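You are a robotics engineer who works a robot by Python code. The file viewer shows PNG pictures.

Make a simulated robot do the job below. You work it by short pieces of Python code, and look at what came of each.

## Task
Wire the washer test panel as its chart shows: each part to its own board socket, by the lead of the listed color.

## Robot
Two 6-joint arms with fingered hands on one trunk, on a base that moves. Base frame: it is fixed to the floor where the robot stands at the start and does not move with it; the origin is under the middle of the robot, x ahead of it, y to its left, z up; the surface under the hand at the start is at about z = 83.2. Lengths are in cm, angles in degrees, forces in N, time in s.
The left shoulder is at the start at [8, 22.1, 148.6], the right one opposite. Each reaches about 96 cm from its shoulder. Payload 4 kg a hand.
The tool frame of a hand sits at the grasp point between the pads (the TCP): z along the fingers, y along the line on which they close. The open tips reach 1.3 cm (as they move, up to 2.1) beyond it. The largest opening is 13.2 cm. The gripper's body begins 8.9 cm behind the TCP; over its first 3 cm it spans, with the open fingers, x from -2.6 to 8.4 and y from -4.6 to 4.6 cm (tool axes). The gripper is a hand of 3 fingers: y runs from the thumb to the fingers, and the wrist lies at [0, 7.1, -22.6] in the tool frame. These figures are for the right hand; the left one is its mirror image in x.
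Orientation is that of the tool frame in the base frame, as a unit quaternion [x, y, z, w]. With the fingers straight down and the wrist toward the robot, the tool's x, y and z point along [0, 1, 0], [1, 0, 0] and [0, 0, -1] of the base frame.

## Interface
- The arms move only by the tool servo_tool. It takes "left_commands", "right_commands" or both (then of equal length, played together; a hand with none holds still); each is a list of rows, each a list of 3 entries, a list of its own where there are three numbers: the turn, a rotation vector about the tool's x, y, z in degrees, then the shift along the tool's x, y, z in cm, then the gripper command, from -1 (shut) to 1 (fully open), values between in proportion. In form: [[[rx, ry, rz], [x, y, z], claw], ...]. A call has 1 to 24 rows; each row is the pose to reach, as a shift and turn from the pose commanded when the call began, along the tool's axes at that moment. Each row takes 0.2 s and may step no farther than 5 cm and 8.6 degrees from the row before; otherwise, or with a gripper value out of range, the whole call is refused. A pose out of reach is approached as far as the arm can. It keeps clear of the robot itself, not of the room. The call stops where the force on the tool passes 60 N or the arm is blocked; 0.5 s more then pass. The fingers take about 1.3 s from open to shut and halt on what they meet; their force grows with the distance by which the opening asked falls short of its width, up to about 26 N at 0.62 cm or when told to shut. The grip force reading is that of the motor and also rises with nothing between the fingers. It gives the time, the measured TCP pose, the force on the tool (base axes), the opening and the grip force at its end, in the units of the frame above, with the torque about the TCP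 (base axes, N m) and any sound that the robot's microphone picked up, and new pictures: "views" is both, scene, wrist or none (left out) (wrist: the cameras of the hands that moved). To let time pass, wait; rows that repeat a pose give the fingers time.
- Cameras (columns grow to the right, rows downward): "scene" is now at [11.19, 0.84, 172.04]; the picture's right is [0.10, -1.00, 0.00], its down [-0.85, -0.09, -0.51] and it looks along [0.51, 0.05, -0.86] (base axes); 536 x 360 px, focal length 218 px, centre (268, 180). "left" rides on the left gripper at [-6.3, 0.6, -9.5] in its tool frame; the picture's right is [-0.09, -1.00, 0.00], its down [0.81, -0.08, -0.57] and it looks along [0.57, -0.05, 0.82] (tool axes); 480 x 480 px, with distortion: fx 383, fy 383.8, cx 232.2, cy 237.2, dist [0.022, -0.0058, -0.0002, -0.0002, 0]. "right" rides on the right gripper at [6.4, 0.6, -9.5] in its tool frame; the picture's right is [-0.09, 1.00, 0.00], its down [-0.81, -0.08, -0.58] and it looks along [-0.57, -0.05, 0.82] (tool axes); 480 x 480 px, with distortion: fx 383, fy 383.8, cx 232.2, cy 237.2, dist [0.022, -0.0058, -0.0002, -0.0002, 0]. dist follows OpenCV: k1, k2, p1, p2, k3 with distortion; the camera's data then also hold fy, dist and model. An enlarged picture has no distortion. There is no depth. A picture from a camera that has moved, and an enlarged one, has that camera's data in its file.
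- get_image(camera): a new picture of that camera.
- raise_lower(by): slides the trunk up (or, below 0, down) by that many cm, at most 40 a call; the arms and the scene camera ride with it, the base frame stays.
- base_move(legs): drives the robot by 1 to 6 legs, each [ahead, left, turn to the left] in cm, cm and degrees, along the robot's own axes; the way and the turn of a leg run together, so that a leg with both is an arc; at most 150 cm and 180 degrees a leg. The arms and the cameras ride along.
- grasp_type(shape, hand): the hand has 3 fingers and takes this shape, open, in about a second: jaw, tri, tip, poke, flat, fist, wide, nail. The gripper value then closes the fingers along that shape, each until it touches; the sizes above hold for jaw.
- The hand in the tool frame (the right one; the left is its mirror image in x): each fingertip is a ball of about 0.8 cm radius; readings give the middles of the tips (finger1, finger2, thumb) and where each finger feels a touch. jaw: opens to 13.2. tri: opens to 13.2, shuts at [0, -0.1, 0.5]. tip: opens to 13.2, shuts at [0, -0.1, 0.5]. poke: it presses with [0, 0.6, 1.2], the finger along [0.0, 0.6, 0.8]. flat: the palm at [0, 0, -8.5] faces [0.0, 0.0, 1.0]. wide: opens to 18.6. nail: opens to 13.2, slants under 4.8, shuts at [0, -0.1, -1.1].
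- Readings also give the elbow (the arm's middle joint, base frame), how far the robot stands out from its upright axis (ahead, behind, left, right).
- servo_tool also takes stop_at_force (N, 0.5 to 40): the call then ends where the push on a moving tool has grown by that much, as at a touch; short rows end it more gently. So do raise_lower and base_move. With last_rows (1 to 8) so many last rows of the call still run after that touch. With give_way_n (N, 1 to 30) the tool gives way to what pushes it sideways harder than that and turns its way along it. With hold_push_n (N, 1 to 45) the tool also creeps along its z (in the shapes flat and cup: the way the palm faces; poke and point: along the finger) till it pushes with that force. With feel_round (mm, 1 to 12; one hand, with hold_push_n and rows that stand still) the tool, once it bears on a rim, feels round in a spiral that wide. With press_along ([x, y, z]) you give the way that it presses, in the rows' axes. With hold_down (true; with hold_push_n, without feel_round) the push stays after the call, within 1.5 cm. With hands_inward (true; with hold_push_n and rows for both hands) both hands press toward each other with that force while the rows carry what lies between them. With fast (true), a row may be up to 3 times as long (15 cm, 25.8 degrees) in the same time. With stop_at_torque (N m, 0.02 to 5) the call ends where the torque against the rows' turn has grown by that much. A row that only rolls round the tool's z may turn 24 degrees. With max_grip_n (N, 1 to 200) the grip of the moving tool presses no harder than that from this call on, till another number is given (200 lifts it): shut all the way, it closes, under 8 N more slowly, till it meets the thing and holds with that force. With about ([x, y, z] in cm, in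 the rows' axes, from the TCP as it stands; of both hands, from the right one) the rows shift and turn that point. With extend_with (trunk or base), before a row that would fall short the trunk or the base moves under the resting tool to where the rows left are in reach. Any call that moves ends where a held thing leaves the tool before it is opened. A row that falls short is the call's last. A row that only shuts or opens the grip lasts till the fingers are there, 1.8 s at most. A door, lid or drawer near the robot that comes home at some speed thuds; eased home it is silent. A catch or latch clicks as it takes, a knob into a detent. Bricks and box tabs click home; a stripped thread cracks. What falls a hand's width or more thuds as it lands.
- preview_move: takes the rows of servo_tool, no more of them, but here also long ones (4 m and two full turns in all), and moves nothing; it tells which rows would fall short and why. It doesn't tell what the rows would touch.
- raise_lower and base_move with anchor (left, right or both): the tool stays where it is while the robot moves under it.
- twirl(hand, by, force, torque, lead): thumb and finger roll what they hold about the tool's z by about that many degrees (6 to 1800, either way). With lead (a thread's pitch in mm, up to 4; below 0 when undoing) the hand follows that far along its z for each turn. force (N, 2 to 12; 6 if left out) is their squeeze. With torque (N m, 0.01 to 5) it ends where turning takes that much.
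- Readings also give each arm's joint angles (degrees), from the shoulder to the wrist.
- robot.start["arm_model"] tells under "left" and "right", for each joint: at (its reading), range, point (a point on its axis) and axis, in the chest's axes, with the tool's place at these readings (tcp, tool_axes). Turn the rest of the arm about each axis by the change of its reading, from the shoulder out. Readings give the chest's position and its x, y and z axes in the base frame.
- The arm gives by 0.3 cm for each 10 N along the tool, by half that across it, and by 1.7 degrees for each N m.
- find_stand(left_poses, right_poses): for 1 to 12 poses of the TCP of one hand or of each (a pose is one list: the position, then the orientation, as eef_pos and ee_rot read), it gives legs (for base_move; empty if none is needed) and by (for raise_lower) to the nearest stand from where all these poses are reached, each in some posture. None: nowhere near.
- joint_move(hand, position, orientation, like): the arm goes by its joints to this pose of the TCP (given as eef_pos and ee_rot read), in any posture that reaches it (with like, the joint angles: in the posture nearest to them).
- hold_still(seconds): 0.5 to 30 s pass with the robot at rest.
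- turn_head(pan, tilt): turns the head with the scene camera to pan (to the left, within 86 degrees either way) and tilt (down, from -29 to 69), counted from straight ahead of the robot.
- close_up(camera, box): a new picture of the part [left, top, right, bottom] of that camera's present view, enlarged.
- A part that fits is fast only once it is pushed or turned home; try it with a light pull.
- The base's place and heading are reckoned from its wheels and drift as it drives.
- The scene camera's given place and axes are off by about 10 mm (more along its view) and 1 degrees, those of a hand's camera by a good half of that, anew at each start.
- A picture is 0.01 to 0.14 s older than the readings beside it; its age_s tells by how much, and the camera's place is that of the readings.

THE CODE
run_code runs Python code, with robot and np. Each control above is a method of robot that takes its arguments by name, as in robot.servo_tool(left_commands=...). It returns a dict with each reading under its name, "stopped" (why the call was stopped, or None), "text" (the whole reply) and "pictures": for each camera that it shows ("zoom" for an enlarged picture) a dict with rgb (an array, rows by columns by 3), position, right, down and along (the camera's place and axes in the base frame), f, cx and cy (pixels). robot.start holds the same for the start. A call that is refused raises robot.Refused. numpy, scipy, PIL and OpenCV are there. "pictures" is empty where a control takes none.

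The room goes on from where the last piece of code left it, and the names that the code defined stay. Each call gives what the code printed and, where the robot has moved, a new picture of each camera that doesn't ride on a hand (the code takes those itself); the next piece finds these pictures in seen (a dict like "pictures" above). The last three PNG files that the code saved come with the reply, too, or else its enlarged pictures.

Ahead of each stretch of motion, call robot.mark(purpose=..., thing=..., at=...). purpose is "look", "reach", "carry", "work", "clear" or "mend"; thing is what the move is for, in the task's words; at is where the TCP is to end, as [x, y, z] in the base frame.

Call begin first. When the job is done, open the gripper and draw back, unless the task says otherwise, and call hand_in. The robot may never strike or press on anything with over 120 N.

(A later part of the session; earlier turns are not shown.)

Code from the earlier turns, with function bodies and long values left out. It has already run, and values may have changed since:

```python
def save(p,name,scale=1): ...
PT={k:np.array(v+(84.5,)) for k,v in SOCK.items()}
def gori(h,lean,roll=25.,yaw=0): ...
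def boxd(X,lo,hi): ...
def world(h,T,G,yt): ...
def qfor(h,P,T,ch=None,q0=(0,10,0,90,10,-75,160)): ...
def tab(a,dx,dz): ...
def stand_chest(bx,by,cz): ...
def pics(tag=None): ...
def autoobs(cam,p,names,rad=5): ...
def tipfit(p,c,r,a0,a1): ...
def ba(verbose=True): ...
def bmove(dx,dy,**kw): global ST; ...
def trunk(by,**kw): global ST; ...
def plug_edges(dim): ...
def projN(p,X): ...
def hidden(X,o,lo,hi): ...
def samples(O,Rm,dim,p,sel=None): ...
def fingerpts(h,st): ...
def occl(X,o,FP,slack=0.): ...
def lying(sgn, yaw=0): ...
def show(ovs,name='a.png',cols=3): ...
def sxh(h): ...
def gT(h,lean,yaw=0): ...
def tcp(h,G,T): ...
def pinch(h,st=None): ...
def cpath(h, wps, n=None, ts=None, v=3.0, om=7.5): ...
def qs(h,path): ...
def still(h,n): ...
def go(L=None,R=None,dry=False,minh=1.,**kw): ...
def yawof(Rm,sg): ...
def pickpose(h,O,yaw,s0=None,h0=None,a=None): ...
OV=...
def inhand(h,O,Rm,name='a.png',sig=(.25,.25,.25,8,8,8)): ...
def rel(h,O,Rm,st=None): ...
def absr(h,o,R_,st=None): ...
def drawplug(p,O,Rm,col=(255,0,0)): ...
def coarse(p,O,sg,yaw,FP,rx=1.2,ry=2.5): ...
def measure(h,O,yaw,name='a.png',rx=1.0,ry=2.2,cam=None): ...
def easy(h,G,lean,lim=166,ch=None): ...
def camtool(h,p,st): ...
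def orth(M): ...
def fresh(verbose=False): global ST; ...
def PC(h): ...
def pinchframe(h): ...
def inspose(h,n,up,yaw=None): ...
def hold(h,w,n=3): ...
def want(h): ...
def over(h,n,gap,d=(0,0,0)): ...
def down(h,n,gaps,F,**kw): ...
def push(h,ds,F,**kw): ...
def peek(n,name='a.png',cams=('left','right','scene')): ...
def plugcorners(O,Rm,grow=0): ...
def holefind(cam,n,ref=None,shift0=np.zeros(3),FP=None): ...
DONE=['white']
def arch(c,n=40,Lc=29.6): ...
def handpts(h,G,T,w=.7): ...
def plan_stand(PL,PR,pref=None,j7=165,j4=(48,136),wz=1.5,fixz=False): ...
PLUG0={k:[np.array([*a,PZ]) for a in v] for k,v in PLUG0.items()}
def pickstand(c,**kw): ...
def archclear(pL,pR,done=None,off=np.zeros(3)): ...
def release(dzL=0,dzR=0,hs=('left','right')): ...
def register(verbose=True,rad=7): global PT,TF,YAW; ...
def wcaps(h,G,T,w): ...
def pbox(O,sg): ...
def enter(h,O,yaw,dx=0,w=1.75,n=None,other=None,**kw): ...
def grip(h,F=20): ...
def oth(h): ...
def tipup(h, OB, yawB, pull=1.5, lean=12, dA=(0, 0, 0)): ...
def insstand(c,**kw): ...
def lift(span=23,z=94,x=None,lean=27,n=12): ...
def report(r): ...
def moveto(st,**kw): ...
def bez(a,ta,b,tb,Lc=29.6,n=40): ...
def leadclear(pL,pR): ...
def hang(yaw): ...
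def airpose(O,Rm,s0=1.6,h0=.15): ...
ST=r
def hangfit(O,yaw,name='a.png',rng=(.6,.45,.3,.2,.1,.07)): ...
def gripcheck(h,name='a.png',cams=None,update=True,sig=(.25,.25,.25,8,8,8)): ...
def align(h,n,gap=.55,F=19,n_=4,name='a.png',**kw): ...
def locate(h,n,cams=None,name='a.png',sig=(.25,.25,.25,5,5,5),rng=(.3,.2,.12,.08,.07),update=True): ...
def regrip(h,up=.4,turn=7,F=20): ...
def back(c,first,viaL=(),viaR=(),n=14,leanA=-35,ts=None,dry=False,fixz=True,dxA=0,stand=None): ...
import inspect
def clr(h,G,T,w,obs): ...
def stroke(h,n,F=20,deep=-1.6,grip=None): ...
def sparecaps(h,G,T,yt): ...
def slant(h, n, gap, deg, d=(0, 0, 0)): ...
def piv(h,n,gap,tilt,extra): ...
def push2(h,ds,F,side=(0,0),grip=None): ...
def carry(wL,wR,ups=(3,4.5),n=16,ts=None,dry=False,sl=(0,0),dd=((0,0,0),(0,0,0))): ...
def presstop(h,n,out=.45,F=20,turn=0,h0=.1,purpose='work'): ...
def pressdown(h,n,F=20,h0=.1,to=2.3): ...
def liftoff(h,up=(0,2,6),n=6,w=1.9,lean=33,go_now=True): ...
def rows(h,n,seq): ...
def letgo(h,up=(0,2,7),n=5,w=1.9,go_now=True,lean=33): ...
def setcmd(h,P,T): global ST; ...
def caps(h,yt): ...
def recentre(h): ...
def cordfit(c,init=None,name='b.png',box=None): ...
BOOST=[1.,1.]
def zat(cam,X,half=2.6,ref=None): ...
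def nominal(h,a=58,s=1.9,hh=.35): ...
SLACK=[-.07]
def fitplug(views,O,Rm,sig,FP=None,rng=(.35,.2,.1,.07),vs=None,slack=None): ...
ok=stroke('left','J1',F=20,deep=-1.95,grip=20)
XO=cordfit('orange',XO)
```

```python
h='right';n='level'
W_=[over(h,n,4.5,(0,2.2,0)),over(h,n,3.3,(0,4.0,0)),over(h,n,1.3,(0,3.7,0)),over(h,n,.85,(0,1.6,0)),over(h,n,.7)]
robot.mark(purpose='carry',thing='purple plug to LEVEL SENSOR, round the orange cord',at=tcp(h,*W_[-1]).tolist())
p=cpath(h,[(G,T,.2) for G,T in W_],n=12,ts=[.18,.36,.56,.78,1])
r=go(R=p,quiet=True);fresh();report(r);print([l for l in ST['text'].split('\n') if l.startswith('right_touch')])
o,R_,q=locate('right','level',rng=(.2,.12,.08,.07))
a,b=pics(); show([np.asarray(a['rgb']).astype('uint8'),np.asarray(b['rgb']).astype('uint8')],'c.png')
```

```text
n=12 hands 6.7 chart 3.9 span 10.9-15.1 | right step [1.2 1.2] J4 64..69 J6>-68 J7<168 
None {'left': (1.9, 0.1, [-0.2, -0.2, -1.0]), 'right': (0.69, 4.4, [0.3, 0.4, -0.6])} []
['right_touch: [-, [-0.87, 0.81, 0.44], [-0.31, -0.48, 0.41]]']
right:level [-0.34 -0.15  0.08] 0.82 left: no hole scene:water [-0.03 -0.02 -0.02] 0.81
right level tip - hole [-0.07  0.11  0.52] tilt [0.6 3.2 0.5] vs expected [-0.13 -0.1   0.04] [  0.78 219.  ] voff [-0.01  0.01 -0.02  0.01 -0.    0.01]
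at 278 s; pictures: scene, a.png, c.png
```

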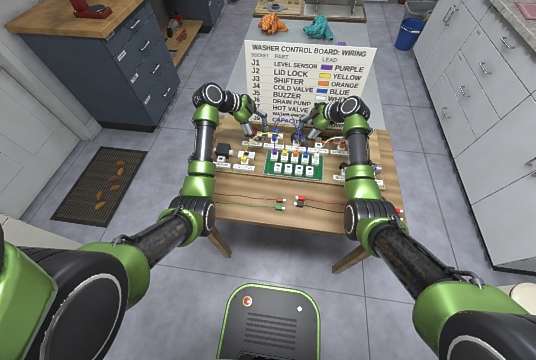

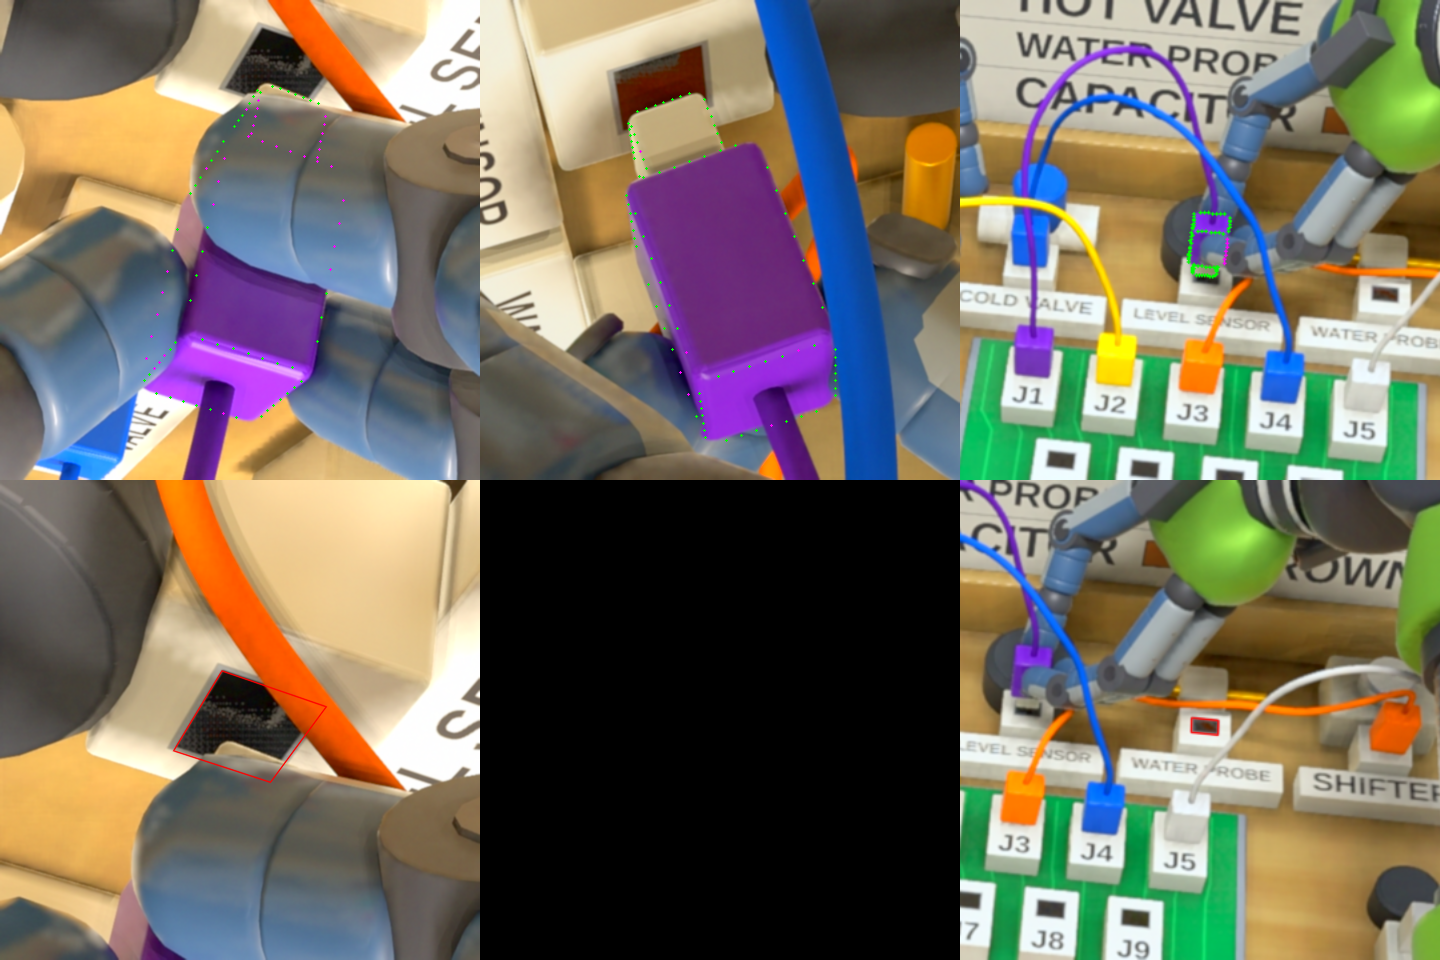

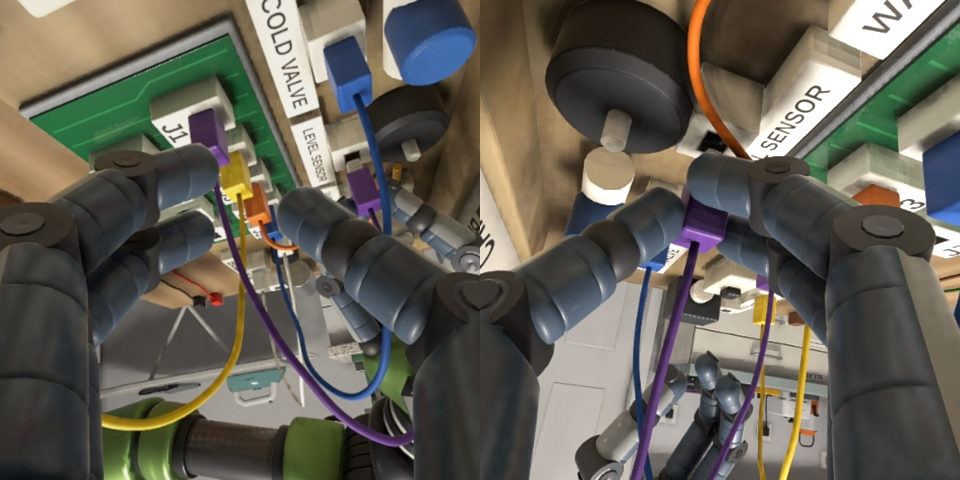

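```python
o,R_,q=align('right','level',gap=.4,F=17,n_=3,rng=(.25,.15,.1,.07))
print([l for l in ST['text'].split('\n') if l.startswith('right_touch')],ST['right_fingertips'])
```

```text
None {'left': (1.9, 0.0, [-0.5, -0.6, 0.2]), 'right': (0.66, 12.4, [-0.1, 0.9, 0.1])} []
right: no hole left: no hole scene:water [-0.04  0.   -0.04] 0.82
right level tip - hole [0.19 0.28 0.54] tilt [ 6.3 -6.2 -4.1] vs expected [-0.02  0.17  0.08] [  0.84 199.  ] voff [-0.11 -0.04 -0.02  0.08 -0.   -0.  ]
['right_touch: [[0.74, 0.17, 1.13], [-0.9, 0.89, 0.47], [-0.36, -0.34, 0.38]]'] [[1.17, 0.49, 0.24], [-1.18, 1.37, 0.66], [0.03, -0.84, 0.27]]
at 280 s; pictures: scene, a.png
```

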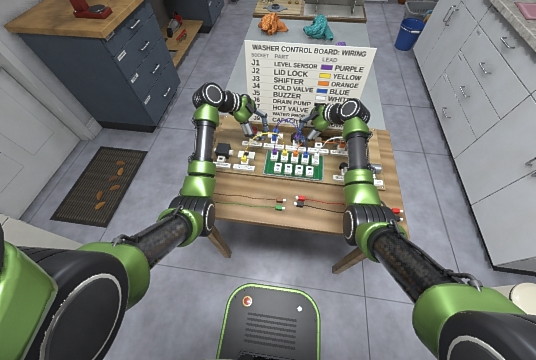

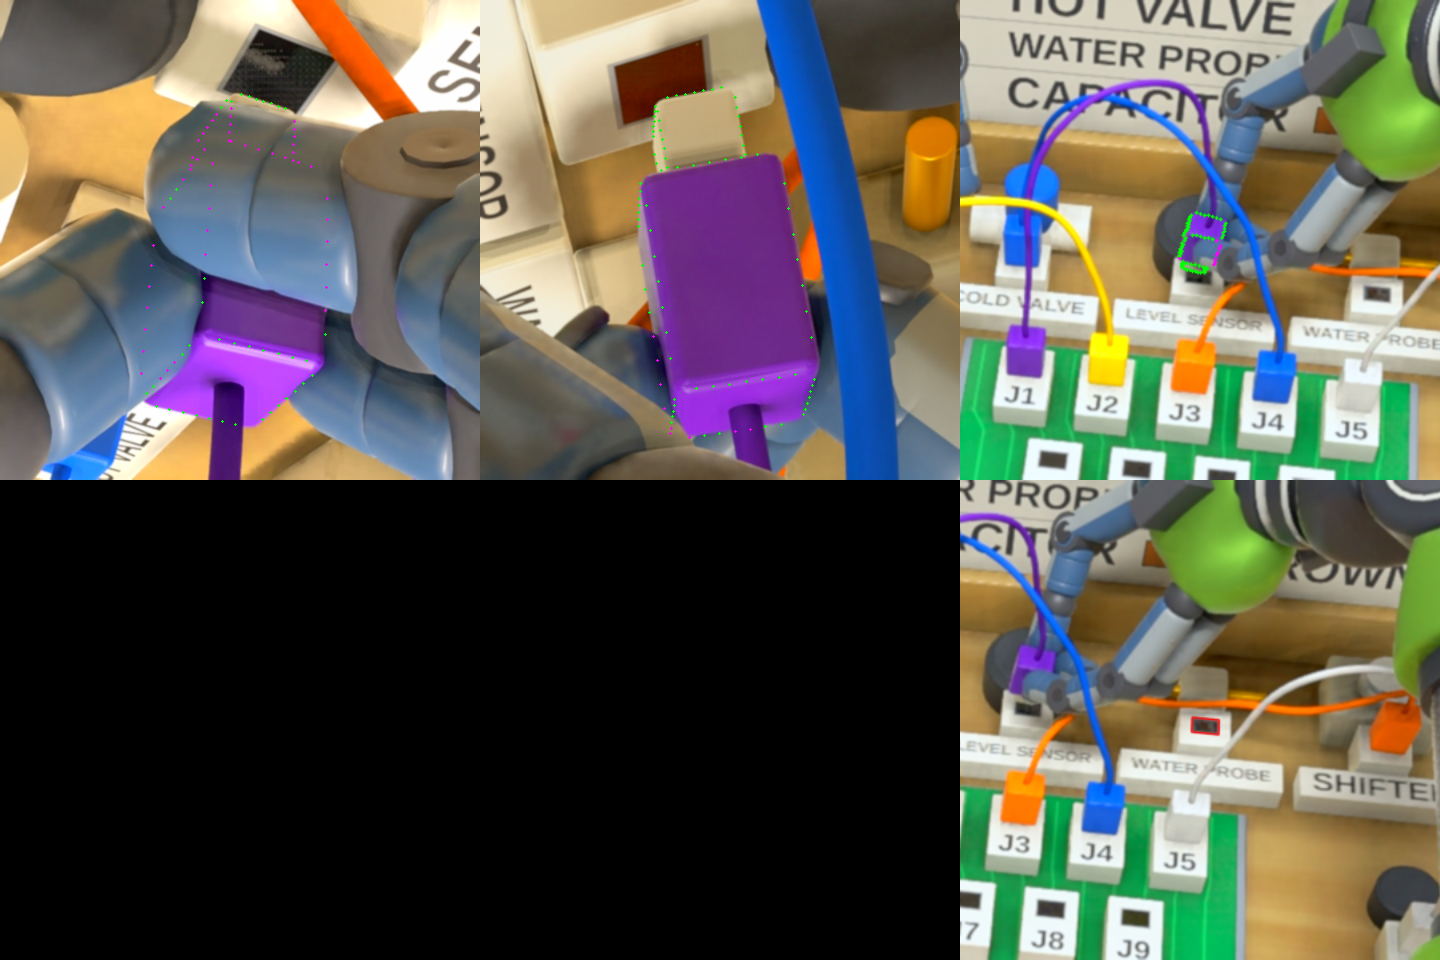

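```python
_hf=holefind
def holefind(*a,**k):
    b=list(BOOST);BOOST[:]=[1.,1.]
    try: return _hf(*a,**k)
    finally: BOOST[:]=b
o,R_,q=align('right','level',gap=.35,F=17,n_=3,rng=(.25,.15,.1,.07))
print([l for l in ST['text'].split('\n') if l.startswith('right_touch')],ST['right_fingertips'])
```

```text
None {'left': (1.9, 0.1, [0.5, 0.3, -0.8]), 'right': (0.63, 12.0, [-0.6, -0.1, 0.0])} []
right: no hole left: no hole scene:water [-0.03 -0.01 -0.02] 0.82
right level tip - hole [ 0.04 -0.08  0.38] tilt [0.7 0.2 0.8] vs expected [0.1  0.02 0.05] [  0.84 196.  ] voff [-0.01 -0.05 -0.05  0.09 -0.   -0.  ]
['right_touch: [[0.74, 0.13, 1.15], [-0.97, 1.02, 0.5], [-0.29, -0.33, 0.31]]'] [[1.17, 0.49, 0.24], [-1.18, 1.37, 0.66], [0.03, -0.84, 0.27]]
at 281 s; pictures: scene, a.png
```

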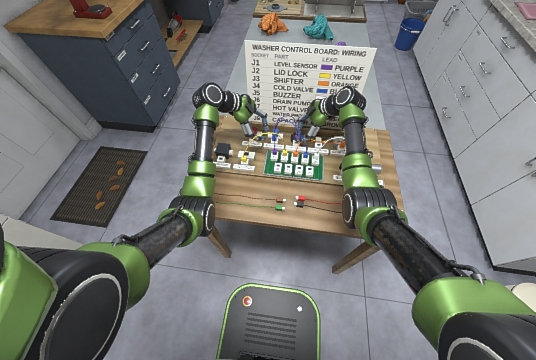

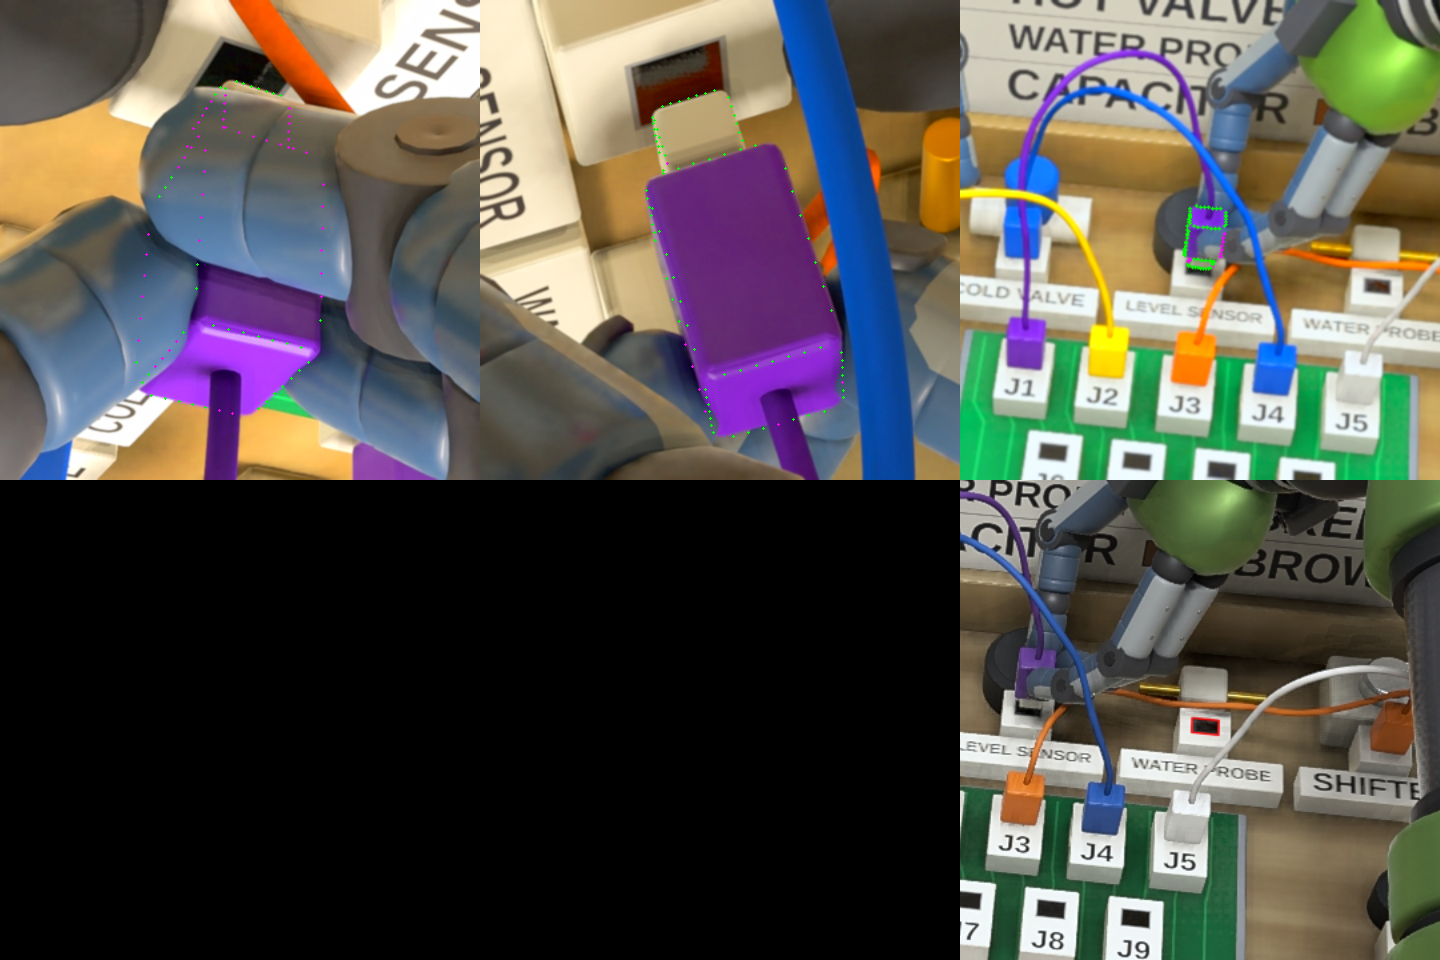

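```python
TRUST=set()
src=inspect.getsource(locate).replace("vs.append(.25)","vs.append(.015 if cam in TRUST else .25)");LOCSRC=src;exec(src,globals())
TRUST={'left'};o,R_,q=locate('right','level',rng=(.15,.1,.08,.07),name='b.png');TRUST=set()
tip=o-R_[:,0]*.9-PT['level']
if np.linalg.norm(tip[:2])<.25:
    ok=stroke('right','level',F=20,deep=-1.95,grip=20);print(ok);peek('level')
```

```text
right: no hole left: no hole scene:water [-0.03 -0.01 -0.02] 0.82
right level tip - hole [-0.02 -0.12  0.43] tilt [0.3 0.4 1.8] vs expected [-0.06 -0.03  0.06] [  0.88 202.  ] voff [-0.07 -0.1   0.    0.   -0.    0.  ]
n=9 hands 11.3 chart 2.8 span 15.1-16.0 | right step [0.4 1.9] J4 57..61 J6>-68 J7<164 
None {'left': (1.9, 0.2, [-0.3, -0.1, 0.1]), 'right': (0.72, 20.3, [0.4, 0.9, 14.5])} ['heard: snap']
shoulder over socket (by the hand) [-0.02  0.13 -0.14] ['right_touch: [-, [-0.89, 1.1, 0.53], [-0.21, -0.21, 0.15]]']
True
at 283 s; pictures: scene, b.png, a.png
```

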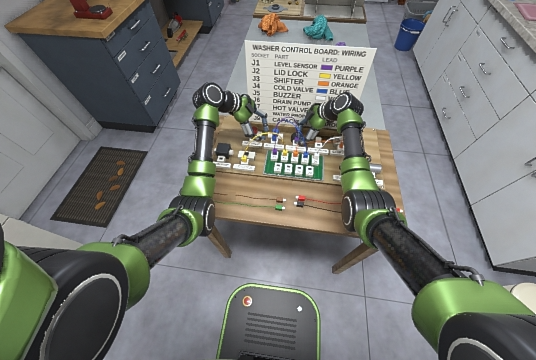

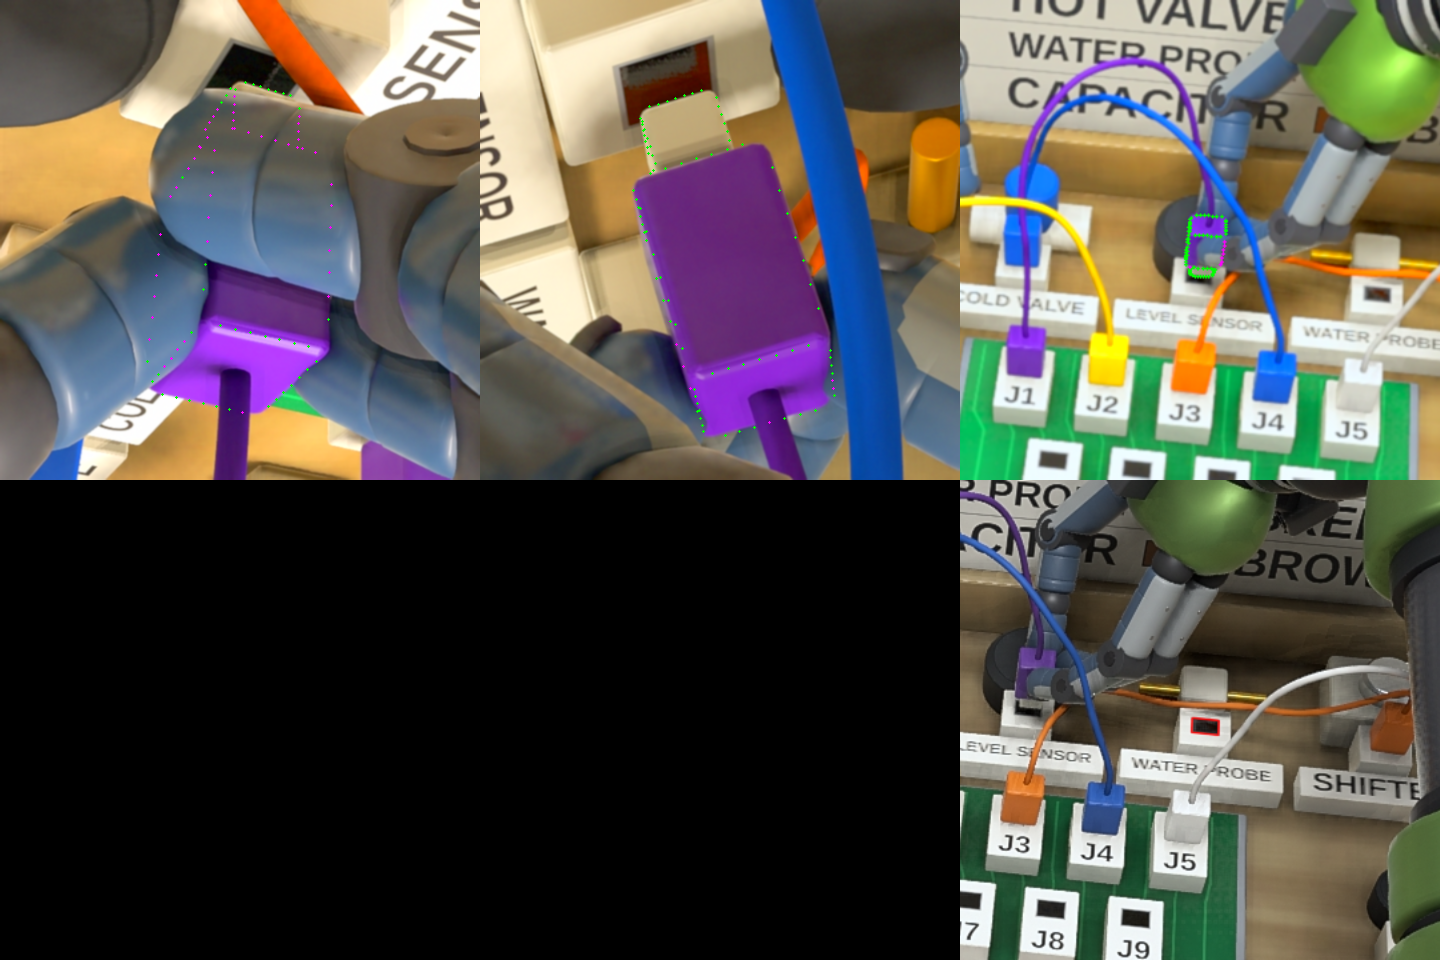

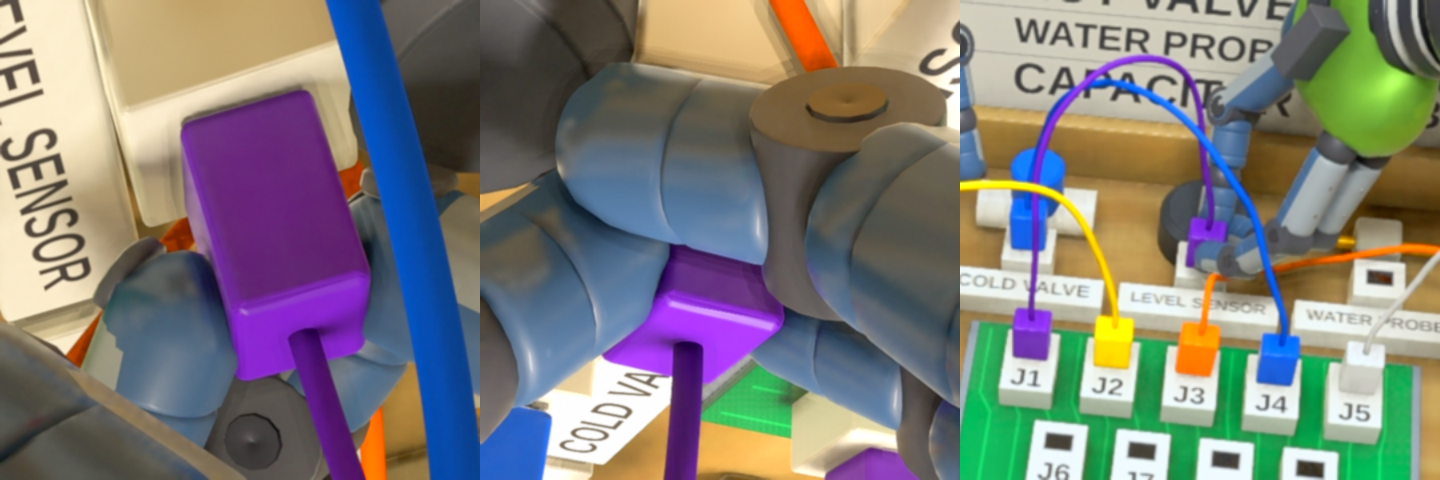

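```python
letgo('right',up=(0,3.5,9),n=6,lean=28);DONE.append('purple');BOOST[:]=[1.,1.]
z=robot.close_up(camera='scene',box=[225,110,365,204])['pictures']['zoom'];save(z,'c.png',2)
CUR='black';st=pickstand(CUR,fixz=True);print(pinch('left'),pinch('right'));insstand(CUR,fixz=True)
kw=dict(viaL=[((69,18.5,101.5),28),((58,21,101.5),18)],viaR=[((72,-3,103),20),((58,-4,102),5)],ts={'left':[.25,.58,1],'right':[.22,.6,1]})
try: back(CUR,'right',leanA=-25,n=19,stand=st,dry=True,**kw)
except Exception as e: print(e)
```

```text
n=10 hands 11.2 chart 3.2 span 15.0-17.9 | right step [1.4 1. ] J4 59..72 J6>-77 J7<166 
None {'left': (1.9, 0.0, [0.4, -0.5, 0.3]), 'right': (1.94, 0.1, [0.1, -0.2, 0.4])} []
stand [  2.54 -14.62 130.72] J7 [165. 165.] J4 [101. 102.]
[69.47 15.32 93.59] [74.3  -0.16 96.31]
stand [  2.37  21.6  130.72] J7 [161. 164. 161. 165.] J4 [92. 96. 94. 98.]
arches [('left', (np.float64(2.0), 'yellow', 0)), ('right', (np.float64(2.1), 'orange', 0))]
arches [('left', (9, None, None)), ('right', (9, None, None))]
arches [('left', (9, None, None)), ('right', (9, None, None))]
arches [('left', (9, None, None)), ('right', (9, None, None))]
arches [('left', (9, None, None)), ('right', (9, None, None))]
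n=19 hands 15.0 chart 5.8 span 19.1-29.2 | left step [2.5 2.9] J4 85..133 J6>-111 J7<167 | right step [2.6 5.4] J4 73..128 J6>-113 J7<166
at 286 s; pictures: scene, c.png
```

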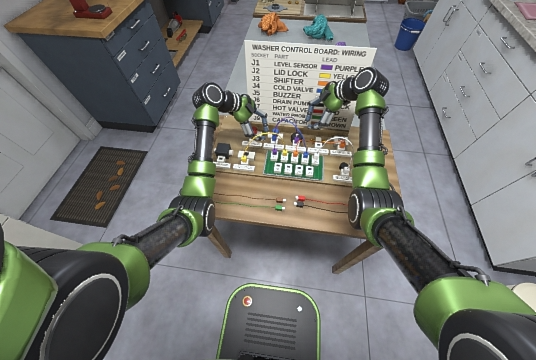

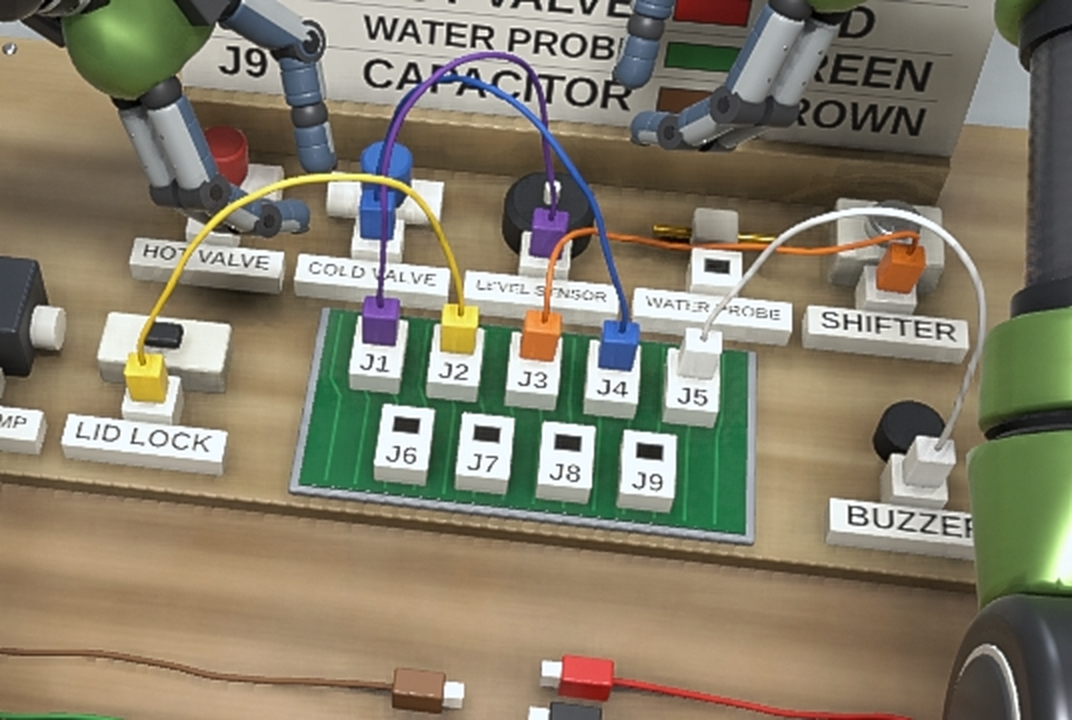

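```python
st=np.array([1.0,-15.6,130.72])
robot.mark(purpose='reach',thing='black lead, right plug',at=tcp('right',*pickpose('right',TF(PLUG0[CUR][1]),0)[:2]).tolist())
back(CUR,'right',leanA=-25,n=19,stand=st,**kw)
moveto(st); register(rad=10)
a,b=pics(); show([np.asarray(a['rgb']).astype('uint8'),np.asarray(b['rgb']).astype('uint8')],'b.png')
print(pinch('left'),pinch('right'));SLACK[0]=-.07;BOOST[:]=[.7,1.5]
oA,yA,q=measure('right',TF(PLUG0[CUR][1]),0,rx=.8,ry=1)
oB,yB,q=measure('left',TF(PLUG0[CUR][0]),0,rx=.8,ry=1,name='c.png')
```

```text
arches [('left', (np.float64(2.0), 'yellow', 0)), ('right', (np.float64(2.1), 'orange', 0))]
arches [('left', (9, None, None)), ('right', (9, None, None))]
arches [('left', (9, None, None)), ('right', (np.float64(8.9), 'white', 0))]
arches [('left', (9, None, None)), ('right', (9, None, None))]
arches [('left', (9, None, None)), ('right', (9, None, None))]
n=19 hands 15.0 chart 5.8 span 19.1-29.2 | left step [2.5 2.9] J4 85..130 J6>-110 J7<167 | right step [2.4 5.4] J4 73..126 J6>-113 J7<166 
None {'left': (1.89, 0.0, [0.2, 0.1, 0.4]), 'right': (1.95, 0.1, [0.5, -0.6, -1.4])} []
base [0.54, -15.73, -0.8] None
register [-0.38 -1.44 -1.23] ['J9', 'drain', 'water'] res 0.011 0.05
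[46.33 -0.34 93.31] [ 45.51 -29.15  91.46]
right plug [ 45.92 -33.02  82.9 ] yaw -1.6 [ 0.95 83.  ]
left plug [47.55  1.51 82.9 ] yaw -2.4 [  0.83 103.  ]
at 292 s; pictures: scene, b.png, a.png, c.png
```

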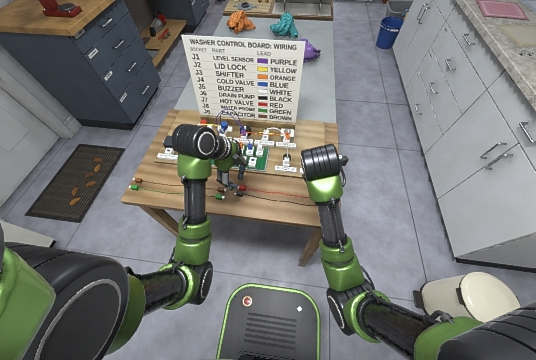

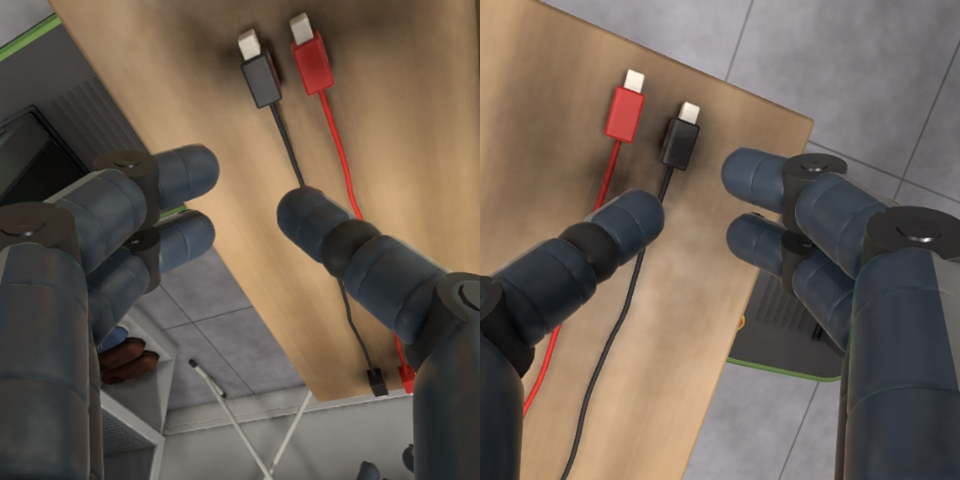

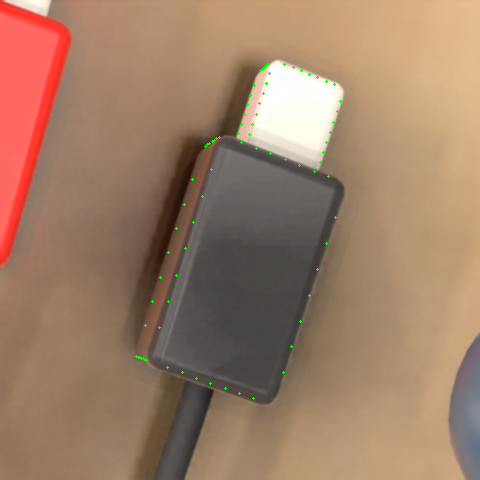

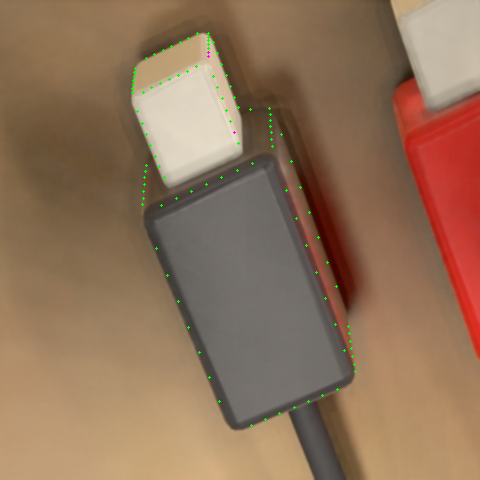

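```python
rR,yrR,_=measure('right',TF(PLUG0['red'][1]),0,rx=.8,ry=1,name='a.png');rL,yrL,_=measure('left',TF(PLUG0['red'][0]),0,rx=.8,ry=1,name='b.png')
for dy in(0,4,8):
    G=pickpose('right',oA,yA)[0];T=gT('right',55,yA+dy);print(dy,clr('right',G,T,1.75,{'red':pbox(rR,-1)}))
for pull,dx in((1.5,0),(2.5,-.3),(3.5,-.5)):
    G,T,_=pickpose('left',oB+[dx,-pull,0],-7);print(pull,clr('left',G,T,1.75,{'red':pbox(rL,1)}))
```

```text
right plug [ 48.9 -33.5  82.9] yaw -1.0 [ 0.87 83.  ]
left plug [49.99  1.06 82.9 ] yaw -1.0 [ 0.87 86.  ]
0 {'red': (-0.61, 'thumb')}
4 {'red': (-0.51, 'thumb')}
8 {'red': (-0.44, 'thumb')}
1.5 {'red': (-0.05, 'thumb')}
2.5 {'red': (0.99, 'thumb')}
3.5 {'red': (2.01, 'thumb')}
at 292 s; pictures: a.png, b.png
```

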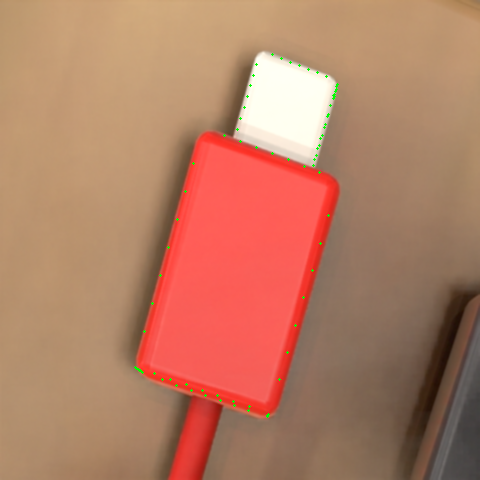

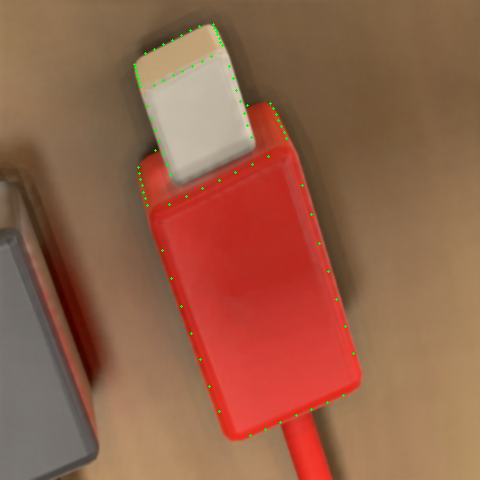

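```python
enter('right',oA,yA+2,dx=-.05,w=1.7,n=10)
a,b=pics();save(b,'b.png')
```

```text
n=10 hands 5.2 chart 29.9 span 29.7-32.8 | right step [1.4 7. ] J4 100..120 J6>-102 J7<165 
entered right None F [0.1, 0.5, 3.6] ['right_touch: [-, -, [-0.52, -1.66, 1.36]]']
right plug [ 46.02 -33.13  82.9 ] yaw -2.3 [ 0.94 77.  ]
pinch - wanted [-0.1   0.19 -0.07]
at 295 s; pictures: scene, a.png, b.png
```

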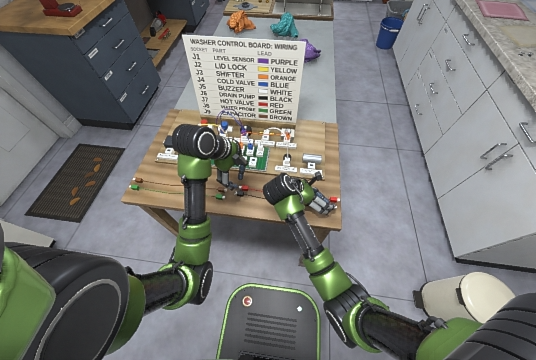

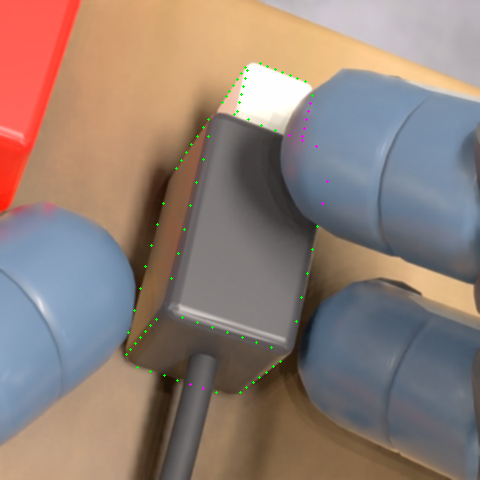

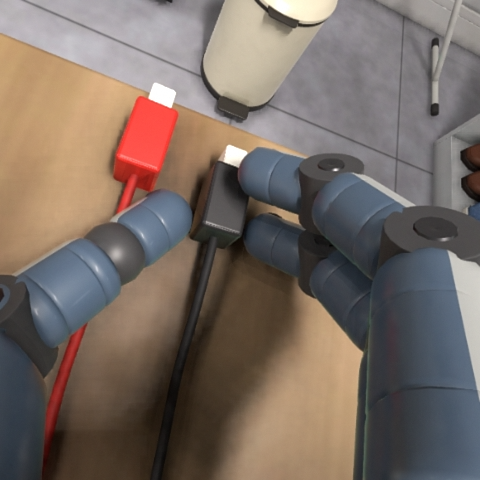

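```python
grip('right',11)
SLACK[0]=-.15;gripcheck('right',name='b.png',cams=('right',))
SLACK[0]=-.07;oB,yB,qB=tipup('right',oB,-5,pull=2.9,dA=(-1.5,-1.3,.6))
a,b=pics(); show([np.asarray(a['rgb']).astype('uint8'),np.asarray(b['rgb']).astype('uint8')],'c.png')
```

```text
grip right w 0.9 gf 8.1 [[1.22, 0.69, 0.42], [-1.15, 1.4, 0.47], [0.07, -1.01, 0.32]] ['right_touch: [[0.69, 0.49, 1.28], [-0.89, 0.98, 0.45], [-0.34, -0.43, 0.43]]']
right [ 0.86 43.  ] turn [-3.8  5.4  4.3] tips [[1.1, 2.25, 0.56], [2.24, 0.87, -1.15], [1.94, 0.65, 1.53]] a 57.6
n=11 hands 7.0 chart 29.9 span 28.2-32.4 | left step [0.9 6.8] J4 112..130 J6>-103 J7<164 | right step [0.9 7.8] J4 104..127 J6>-96 J7<165 
tipup None w 0.65 gf 10.6 ['right_touch: [[0.66, 0.23, 1.1], [-0.88, 0.93, 0.47], [-0.4, -0.28, 0.49]]']
left plug [47.38 -1.81 82.9 ] yaw -7.0 [ 0.98 88.  ]
at 301 s; pictures: scene, b.png, a.png, c.png
```

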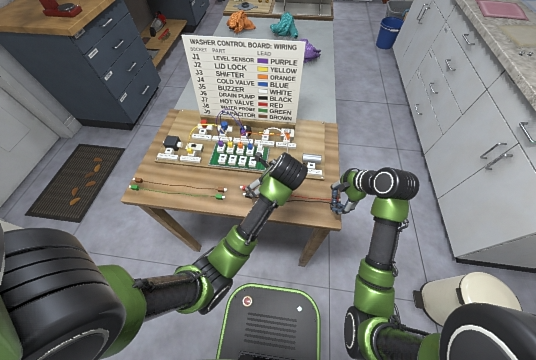

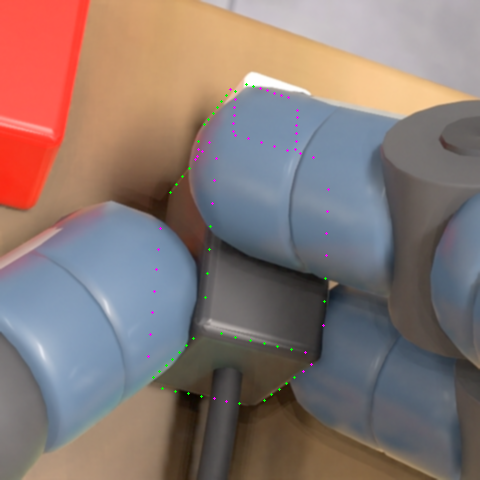

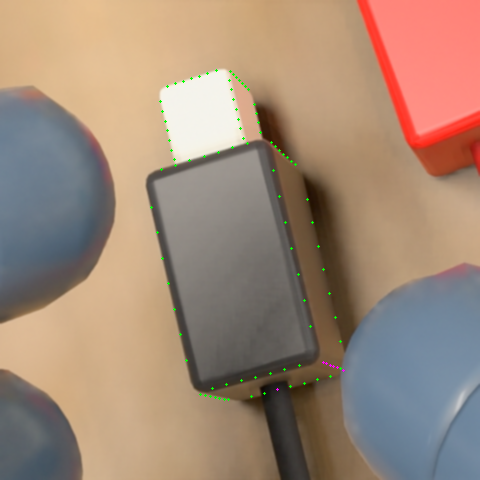

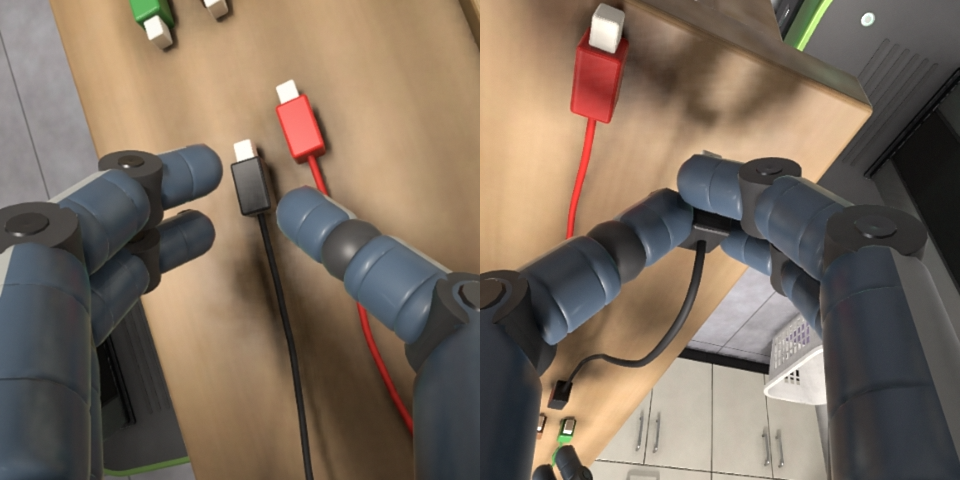

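```python
SLACK[0]=-.2;BOOST[:]=[.55,2.]
for a_,s_,h_ in((57,1.9,.4),(57,2.1,.6)):
    nominal('right',a_,s_,h_);ov=gripcheck('right',name=None,cams=('right',),sig=(.2,.2,.2,6,6,6));OV=[ov[0]] if s_==1.9 else OV+[ov[0]]
show(OV,'a.png');SLACK[0]=-.07;BOOST[:]=[.7,1.5]
```

```text
right [ 0.94 35.  ] turn [-2.6  3.6  5.4] tips [[1.23, 1.94, 0.79], [2.02, 0.52, -1.3], [2.07, 0.44, 1.32]] a 61.2
right [ 0.91 34.  ] turn [-1.7  1.6  5.2] tips [[1.29, 2.01, 0.81], [2.01, 0.56, -1.28], [2.15, 0.52, 1.34]] a 61.5
at 301 s; pictures: a.png
```

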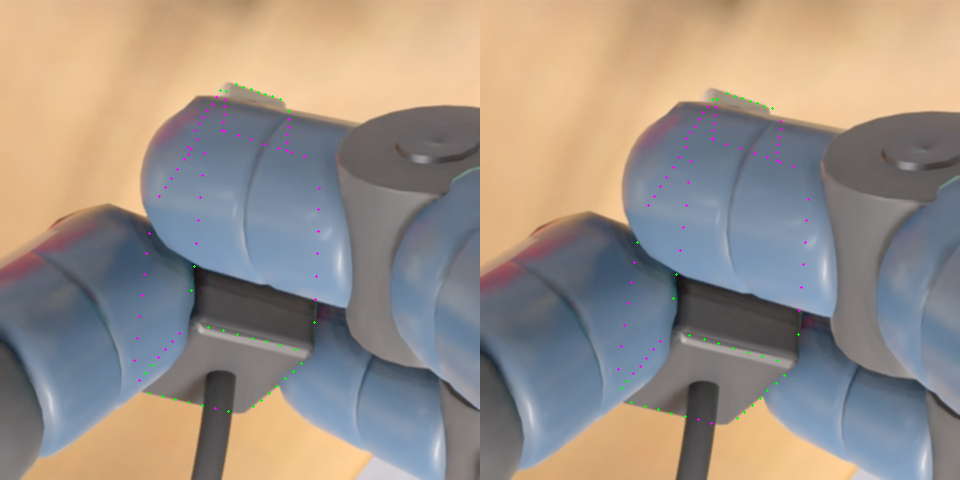

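```python
enter('left',oB,yB,w=1.75,s0=1.95,h0=.42)
```

```text
entered left None F [-0.3, -1.6, 3.6] ['left_touch: [-, -, [0.51, -1.75, 1.48]]']
left plug [47.39 -1.67 82.9 ] yaw -6.6 [ 0.88 77.  ]
pinch - wanted [-0.01 -0.11 -0.01]
at 303 s; pictures: scene, a.png
```

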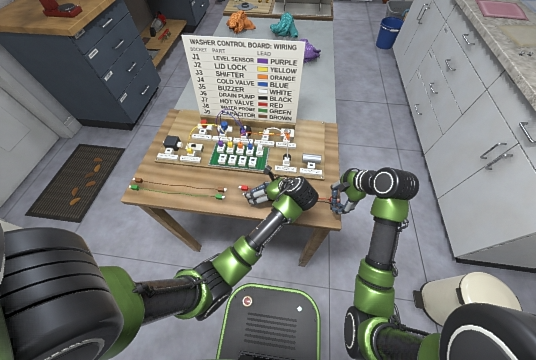

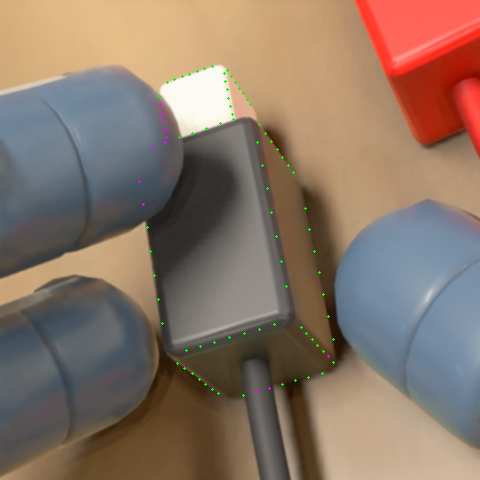

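```python
grip('left',11)
robot.mark(purpose='carry',thing='black lead to DRAIN PUMP and J6',at=tcp('left',*inspose('left','drain',0)).tolist())
lift(span=23,z=92,x=48,n=14)
SLACK[0]=-.2;BOOST[:]=[.55,2.];nominal('left',57,1.95,.4)
ov1=gripcheck('left',name=None,cams=('left',),sig=(.2,.2,.2,6,6,6));ov2=gripcheck('right',name=None,cams=('right',),sig=(.2,.2,.2,6,6,6));show(ov1+ov2,'a.png',cols=2)
print([l for l in ST['text'].split('\n') if '_touch' in l],pinch('left'),pinch('right'));st=insstand(CUR,fixz=True)
```

```text
grip left w 1.02 gf 7.8 [[-1.13, 0.75, 0.31], [1.29, 1.44, 0.58], [0.03, -0.97, 0.26]] ['left_touch: [[-0.72, 0.49, 1.09], [0.91, 0.87, 0.35], [0.32, -0.35, 0.33]]']
n=14 hands 6.3 chart 28.0 span 24.1-28.7 | left step [1.  7.8] J4 103..124 J6>-99 J7<165 | right step [1.1 1.5] J4 120..129 J6>-96 J7<166 
None {'left': (0.7, 11.0, [-0.5, 0.1, 0.3]), 'right': (0.6, 10.4, [0.2, -0.1, 0.0])} []
left [ 0.78 45.  ] turn [ 1.5 -7.7  5.2] tips [[1.14, 2.0, -0.67], [2.08, 0.46, 1.29], [1.9, 0.47, -1.43]] a 59.7
right [ 0.85 33.  ] turn [ 2.4  1.9 -0. ] tips [[1.24, 2.03, 0.78], [2.14, 0.4, -1.17], [1.95, 0.58, 1.41]] a 61.0
['left_touch: [[-0.71, 0.37, 1.3], [0.95, 0.98, 0.51], [0.26, -0.35, 0.21]]', 'right_touch: [[0.77, 0.26, 1.18], [-0.9, 1.01, 0.54], [-0.26, -0.27, 0.38]]'] [48.23 -6.21 92.18] [ 48.24 -29.51  92.01]
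stand [  0.54  20.48 130.76] J7 [159. 163. 161. 164.] J4 [88. 91. 90. 93.]
at 308 s; pictures: scene, a.png
```

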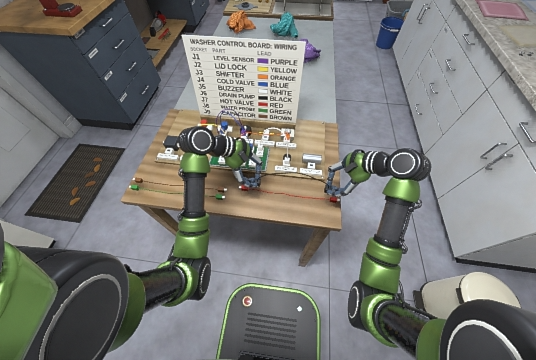

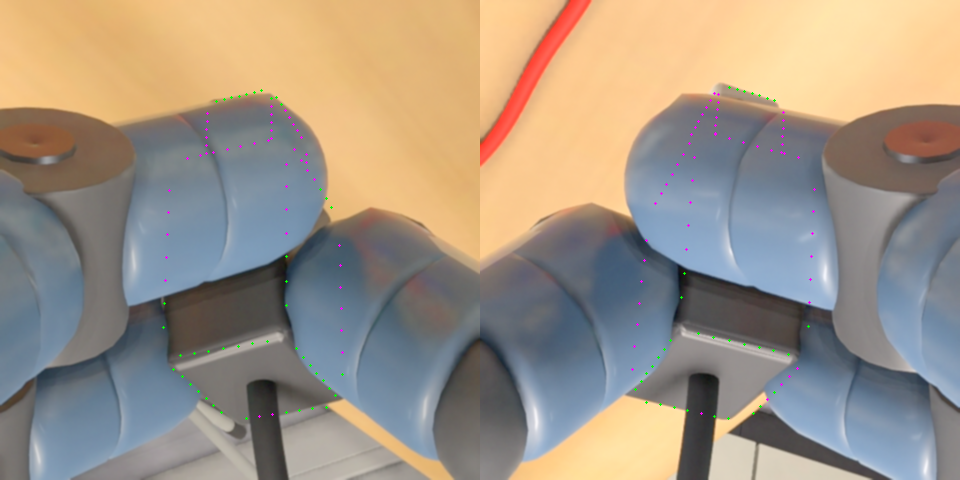

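```python
st=np.array([1.0,21.3,130.76]);moveto(st);register(rad=10);report(ST);print(pinch('left'),pinch('right'))
cw=dict(wL=[(56.5,31.5,92.5)],wR=[(56.5,8.5,93)],ups=(3,4),n=10,ts=[.5,1],sl=(4,6))
try: carry(dry=True,**cw)
except Exception as e: print(e)
z=robot.close_up(camera='scene',box=[205,110,345,204])['pictures']['zoom'];save(z,'c.png',2)
```

```text
base [1.26, 21.45, -0.8] None
register [-0.36 -1.94 -1.34] ['J6', 'hot', 'water'] res 0.01 0.13
None {'left': (0.68, 11.1, [0.0, -0.4, 0.3]), 'right': (0.6, 10.7, [0.8, -0.2, 0.6])} []
[48.69 29.94 92.02] [48.62  6.78 92.01]
arches [('left', (9, None, None)), ('right', (np.float64(-0.2), 'yellow', 9))]
lead 14ye 12ye 11ye 10ye 8ye 7ye 6ye 5ye 3ye 2ye
n=10 hands 20.7 chart 15.2 span 24.1-24.4 | left step [1.8 1.3] J4 94..116 J6>-93 J7<166 | right step [1.9 1.9] J4 96..118 J6>-93 J7<167
at 311 s; pictures: scene, c.png
```

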